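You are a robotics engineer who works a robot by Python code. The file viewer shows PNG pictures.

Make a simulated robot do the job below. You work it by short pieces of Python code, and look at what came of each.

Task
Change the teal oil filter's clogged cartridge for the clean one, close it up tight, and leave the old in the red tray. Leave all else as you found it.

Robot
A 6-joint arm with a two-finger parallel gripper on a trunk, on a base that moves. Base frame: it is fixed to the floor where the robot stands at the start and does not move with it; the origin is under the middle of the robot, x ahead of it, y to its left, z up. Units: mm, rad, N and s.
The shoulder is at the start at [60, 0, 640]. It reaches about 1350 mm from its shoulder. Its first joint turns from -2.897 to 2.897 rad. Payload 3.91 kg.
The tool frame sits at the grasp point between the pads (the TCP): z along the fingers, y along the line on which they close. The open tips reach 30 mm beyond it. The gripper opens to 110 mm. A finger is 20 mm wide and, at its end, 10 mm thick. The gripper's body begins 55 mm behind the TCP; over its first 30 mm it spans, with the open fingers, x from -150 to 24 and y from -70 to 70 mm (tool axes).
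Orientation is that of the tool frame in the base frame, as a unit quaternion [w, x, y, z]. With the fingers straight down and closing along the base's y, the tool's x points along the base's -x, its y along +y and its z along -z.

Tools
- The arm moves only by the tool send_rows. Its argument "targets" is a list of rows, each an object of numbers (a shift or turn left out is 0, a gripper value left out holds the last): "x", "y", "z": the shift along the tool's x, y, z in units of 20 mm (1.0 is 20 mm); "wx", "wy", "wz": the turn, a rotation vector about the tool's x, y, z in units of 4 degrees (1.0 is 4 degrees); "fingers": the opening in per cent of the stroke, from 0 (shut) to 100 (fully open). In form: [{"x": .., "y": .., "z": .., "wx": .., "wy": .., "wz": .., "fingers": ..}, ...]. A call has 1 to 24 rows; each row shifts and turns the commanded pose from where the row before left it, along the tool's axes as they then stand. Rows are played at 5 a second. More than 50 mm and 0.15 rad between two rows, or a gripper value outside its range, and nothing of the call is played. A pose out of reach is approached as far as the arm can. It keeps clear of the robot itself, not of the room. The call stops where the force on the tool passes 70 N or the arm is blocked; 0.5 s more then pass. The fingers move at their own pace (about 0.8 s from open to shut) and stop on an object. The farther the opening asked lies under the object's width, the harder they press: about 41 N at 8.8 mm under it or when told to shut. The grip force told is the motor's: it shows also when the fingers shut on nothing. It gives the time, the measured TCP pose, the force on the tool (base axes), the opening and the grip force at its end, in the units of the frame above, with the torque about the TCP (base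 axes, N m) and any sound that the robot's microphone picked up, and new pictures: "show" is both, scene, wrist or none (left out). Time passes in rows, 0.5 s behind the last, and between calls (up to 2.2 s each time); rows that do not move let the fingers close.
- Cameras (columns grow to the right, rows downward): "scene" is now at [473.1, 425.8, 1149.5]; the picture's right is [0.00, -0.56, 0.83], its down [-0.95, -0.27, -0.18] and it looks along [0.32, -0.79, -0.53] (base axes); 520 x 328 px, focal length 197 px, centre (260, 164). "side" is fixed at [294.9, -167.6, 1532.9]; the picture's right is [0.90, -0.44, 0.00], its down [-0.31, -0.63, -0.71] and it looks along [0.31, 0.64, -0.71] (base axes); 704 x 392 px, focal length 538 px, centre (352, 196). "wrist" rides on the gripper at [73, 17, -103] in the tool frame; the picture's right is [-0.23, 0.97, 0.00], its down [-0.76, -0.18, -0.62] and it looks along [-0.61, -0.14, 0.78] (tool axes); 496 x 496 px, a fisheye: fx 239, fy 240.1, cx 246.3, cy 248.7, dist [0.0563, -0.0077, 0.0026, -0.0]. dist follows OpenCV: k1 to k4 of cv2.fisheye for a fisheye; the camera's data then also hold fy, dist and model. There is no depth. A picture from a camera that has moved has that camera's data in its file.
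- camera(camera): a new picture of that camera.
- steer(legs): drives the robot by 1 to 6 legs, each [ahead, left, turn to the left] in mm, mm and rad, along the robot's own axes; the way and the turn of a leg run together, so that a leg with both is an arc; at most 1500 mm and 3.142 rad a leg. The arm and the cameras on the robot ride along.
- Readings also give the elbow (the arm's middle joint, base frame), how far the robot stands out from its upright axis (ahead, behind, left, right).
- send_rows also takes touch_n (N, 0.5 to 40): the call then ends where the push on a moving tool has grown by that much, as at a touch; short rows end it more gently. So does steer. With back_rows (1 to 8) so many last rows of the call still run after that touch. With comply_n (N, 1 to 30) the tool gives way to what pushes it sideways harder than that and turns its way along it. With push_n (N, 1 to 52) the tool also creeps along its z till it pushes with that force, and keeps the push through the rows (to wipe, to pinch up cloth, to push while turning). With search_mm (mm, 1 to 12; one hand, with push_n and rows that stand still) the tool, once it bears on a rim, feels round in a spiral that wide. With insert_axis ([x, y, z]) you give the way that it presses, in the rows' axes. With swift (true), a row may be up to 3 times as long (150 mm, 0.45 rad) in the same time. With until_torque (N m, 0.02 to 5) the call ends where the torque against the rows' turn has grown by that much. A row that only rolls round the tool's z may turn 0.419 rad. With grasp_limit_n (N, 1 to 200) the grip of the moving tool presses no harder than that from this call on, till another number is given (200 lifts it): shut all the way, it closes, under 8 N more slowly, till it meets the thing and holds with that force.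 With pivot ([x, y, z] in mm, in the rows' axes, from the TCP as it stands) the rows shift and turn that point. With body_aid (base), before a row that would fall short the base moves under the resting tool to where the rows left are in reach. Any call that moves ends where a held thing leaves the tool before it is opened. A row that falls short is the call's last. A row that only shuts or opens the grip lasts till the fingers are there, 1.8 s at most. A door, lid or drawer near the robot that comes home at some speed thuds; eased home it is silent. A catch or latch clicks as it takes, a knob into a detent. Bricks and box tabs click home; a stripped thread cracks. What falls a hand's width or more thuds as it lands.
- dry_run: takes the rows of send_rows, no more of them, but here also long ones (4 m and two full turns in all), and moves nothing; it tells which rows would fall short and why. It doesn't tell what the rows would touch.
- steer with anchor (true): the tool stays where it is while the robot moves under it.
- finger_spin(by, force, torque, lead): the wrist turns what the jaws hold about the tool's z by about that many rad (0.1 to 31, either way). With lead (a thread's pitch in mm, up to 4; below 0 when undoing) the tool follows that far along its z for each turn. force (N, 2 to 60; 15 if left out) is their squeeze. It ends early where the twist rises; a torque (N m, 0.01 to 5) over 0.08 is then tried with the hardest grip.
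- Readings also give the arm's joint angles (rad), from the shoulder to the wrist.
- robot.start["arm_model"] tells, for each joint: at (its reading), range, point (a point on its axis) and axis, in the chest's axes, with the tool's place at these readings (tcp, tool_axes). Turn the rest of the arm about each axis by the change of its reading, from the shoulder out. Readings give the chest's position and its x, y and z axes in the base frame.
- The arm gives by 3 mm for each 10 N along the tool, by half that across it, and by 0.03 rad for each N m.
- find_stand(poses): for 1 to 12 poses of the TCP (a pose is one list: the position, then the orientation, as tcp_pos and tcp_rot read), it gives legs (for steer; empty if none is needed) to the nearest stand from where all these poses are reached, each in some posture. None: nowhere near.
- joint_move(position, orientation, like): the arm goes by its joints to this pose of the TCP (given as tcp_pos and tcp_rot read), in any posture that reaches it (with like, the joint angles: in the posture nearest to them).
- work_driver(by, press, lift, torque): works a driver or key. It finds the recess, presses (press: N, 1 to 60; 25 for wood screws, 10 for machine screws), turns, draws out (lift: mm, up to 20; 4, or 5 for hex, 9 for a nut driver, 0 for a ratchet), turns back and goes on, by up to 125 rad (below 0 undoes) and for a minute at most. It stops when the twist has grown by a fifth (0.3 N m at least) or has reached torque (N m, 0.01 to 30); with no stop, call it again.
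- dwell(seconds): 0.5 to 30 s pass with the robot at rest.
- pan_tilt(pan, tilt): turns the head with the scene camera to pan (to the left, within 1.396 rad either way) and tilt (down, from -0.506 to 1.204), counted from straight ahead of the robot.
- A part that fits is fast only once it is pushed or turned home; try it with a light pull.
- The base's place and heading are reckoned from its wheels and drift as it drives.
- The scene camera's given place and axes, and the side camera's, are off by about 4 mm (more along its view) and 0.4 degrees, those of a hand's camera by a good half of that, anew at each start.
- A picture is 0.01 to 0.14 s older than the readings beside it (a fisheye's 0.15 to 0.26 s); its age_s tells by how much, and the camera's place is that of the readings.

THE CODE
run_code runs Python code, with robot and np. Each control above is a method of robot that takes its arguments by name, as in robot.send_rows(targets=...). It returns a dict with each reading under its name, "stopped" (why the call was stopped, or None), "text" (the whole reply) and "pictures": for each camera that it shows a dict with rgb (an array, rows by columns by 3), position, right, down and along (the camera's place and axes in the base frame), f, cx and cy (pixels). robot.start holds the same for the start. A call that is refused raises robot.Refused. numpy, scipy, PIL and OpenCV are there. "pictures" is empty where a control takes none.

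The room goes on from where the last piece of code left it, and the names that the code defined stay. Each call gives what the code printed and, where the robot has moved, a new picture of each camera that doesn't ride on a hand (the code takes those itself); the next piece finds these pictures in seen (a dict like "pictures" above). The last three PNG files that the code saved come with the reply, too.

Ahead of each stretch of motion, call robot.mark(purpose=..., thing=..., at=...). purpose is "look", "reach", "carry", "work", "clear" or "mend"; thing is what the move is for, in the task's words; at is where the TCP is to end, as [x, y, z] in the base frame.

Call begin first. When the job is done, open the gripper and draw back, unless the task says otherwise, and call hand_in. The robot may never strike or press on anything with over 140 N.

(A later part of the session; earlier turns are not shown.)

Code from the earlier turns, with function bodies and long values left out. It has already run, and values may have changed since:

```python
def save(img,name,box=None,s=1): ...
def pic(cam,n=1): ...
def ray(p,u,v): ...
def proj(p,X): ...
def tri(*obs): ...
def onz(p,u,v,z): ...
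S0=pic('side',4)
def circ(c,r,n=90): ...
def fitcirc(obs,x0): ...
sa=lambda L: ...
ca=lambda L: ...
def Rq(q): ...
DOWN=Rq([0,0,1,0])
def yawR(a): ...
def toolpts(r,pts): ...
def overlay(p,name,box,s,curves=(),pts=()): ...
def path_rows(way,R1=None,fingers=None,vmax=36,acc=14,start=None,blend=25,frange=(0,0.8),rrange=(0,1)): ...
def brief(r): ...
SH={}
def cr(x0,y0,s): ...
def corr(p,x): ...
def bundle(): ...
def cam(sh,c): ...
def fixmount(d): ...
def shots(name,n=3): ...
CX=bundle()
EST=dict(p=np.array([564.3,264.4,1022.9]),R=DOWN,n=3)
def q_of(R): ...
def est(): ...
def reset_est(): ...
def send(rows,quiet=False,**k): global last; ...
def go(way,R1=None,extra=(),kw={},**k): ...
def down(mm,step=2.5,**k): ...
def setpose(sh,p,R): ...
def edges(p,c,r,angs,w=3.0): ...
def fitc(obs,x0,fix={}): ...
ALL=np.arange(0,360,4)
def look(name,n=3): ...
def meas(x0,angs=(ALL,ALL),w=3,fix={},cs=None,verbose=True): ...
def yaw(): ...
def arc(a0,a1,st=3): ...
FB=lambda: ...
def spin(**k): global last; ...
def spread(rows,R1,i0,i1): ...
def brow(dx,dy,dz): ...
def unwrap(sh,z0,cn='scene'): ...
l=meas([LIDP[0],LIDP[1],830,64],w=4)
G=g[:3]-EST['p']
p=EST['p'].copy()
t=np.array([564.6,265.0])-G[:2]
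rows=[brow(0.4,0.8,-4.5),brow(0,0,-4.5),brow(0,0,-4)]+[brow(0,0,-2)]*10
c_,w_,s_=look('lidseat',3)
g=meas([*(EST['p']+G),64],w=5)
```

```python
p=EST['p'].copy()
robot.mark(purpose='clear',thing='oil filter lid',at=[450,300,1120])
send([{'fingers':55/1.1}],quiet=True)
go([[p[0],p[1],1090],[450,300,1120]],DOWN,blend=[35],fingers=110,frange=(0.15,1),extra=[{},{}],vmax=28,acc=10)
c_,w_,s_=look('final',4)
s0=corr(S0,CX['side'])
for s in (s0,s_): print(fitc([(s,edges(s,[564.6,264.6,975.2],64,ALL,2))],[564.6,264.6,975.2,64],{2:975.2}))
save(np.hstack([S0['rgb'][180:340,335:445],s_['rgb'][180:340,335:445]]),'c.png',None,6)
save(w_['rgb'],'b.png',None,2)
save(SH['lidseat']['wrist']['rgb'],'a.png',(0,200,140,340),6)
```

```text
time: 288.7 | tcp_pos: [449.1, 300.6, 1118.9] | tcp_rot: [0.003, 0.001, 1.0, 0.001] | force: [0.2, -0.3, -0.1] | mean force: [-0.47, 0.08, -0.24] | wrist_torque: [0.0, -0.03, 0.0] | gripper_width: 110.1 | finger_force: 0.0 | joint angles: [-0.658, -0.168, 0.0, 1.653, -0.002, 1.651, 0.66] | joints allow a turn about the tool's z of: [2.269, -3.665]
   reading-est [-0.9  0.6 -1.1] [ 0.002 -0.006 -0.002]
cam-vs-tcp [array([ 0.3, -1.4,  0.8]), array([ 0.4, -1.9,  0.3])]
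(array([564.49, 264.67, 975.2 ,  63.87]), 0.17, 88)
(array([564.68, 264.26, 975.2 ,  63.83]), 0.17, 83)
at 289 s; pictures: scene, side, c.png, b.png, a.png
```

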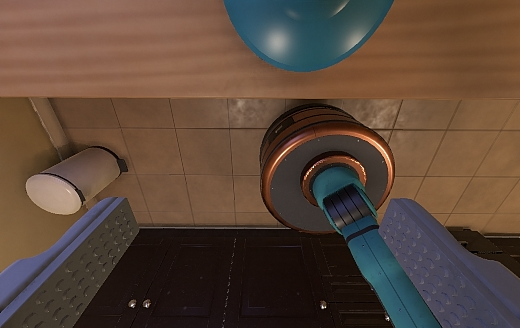

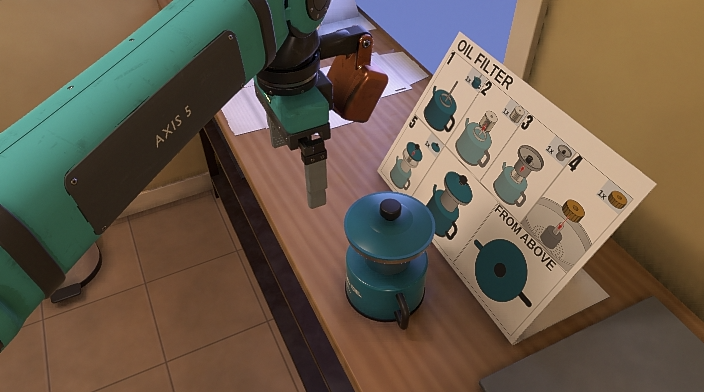

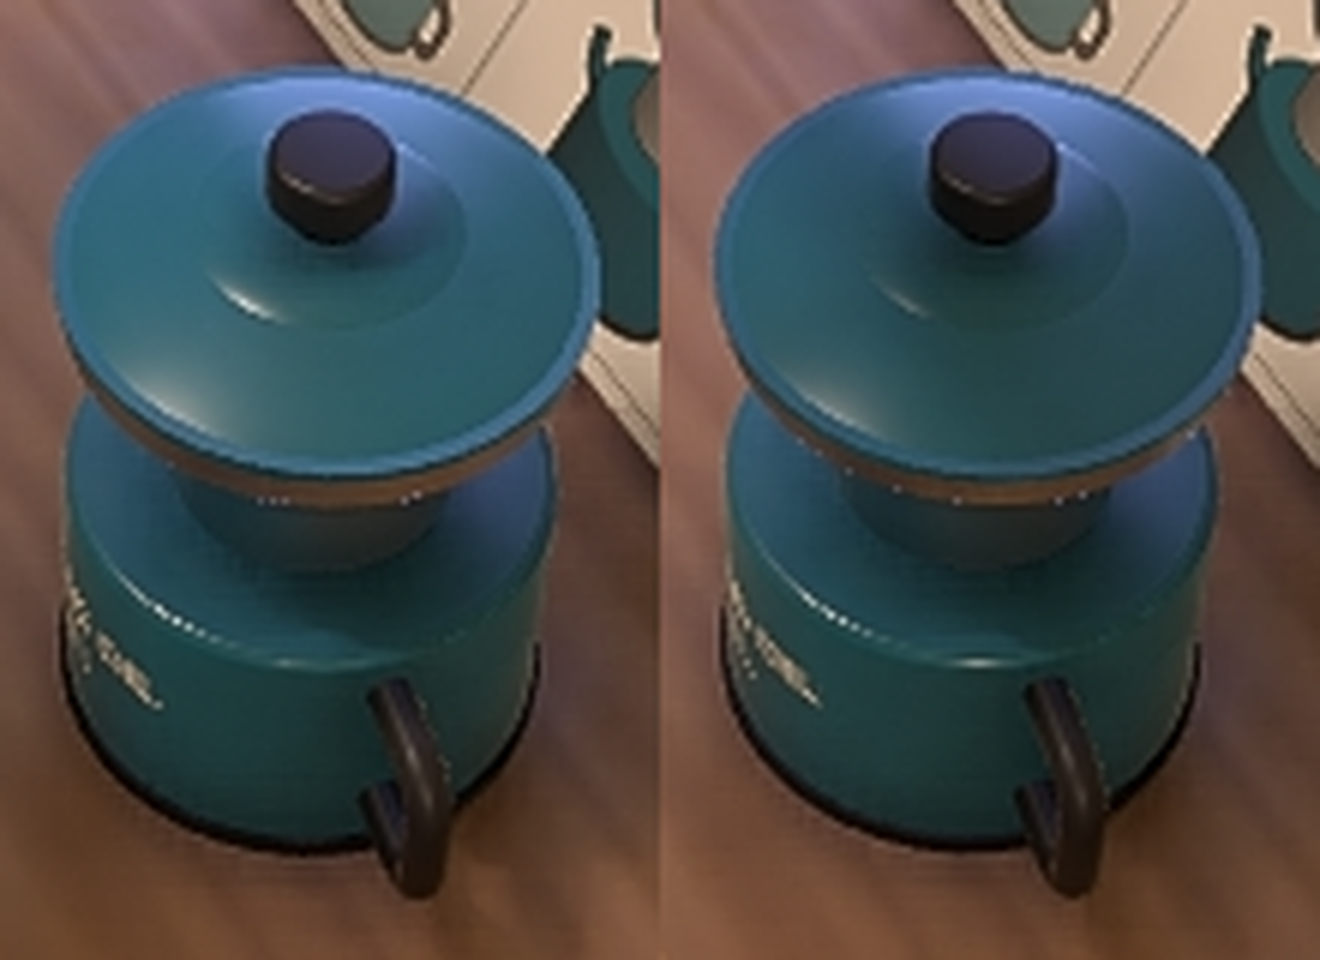

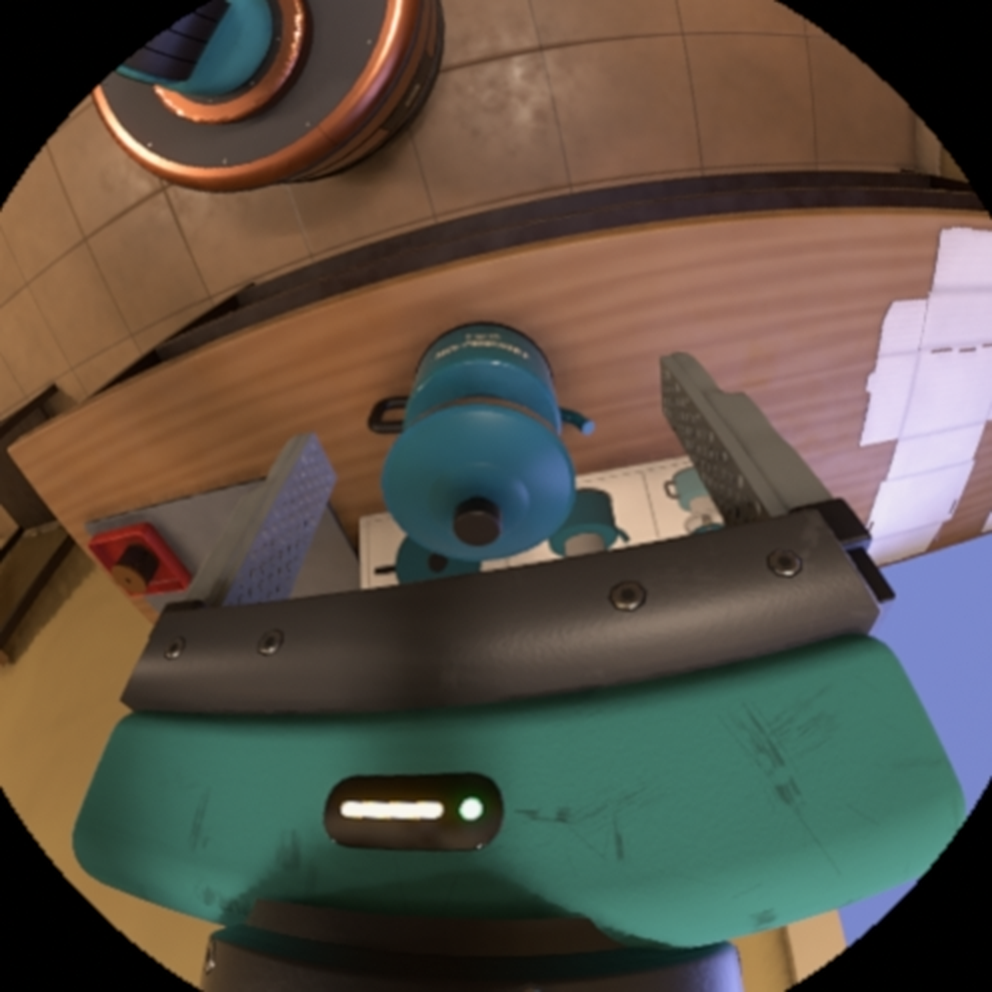

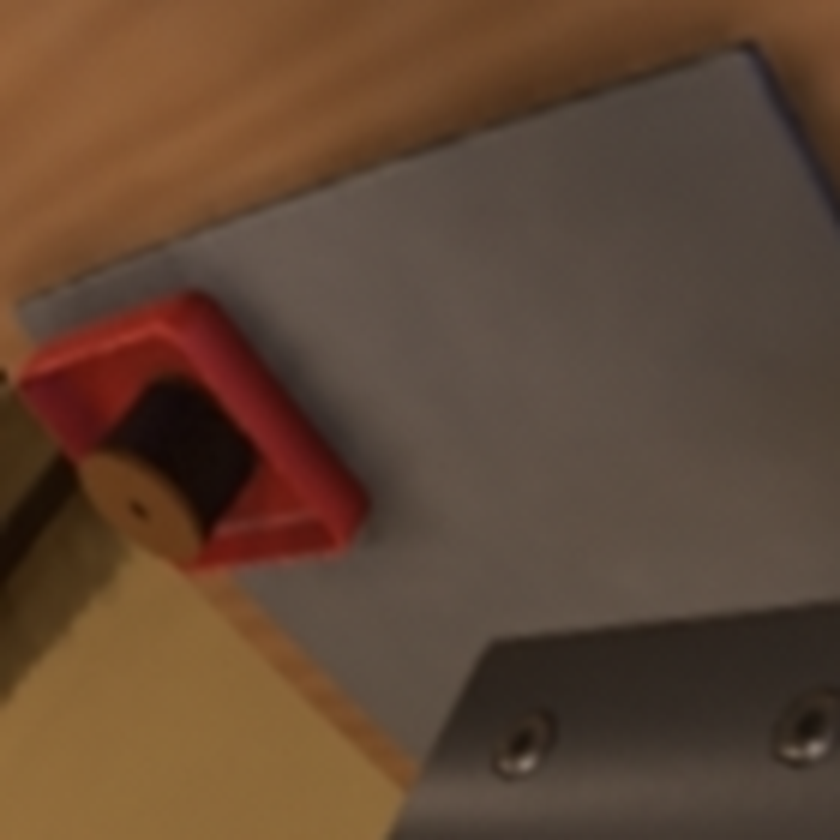

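Request:
hand_in()

```text
Handed in.
```

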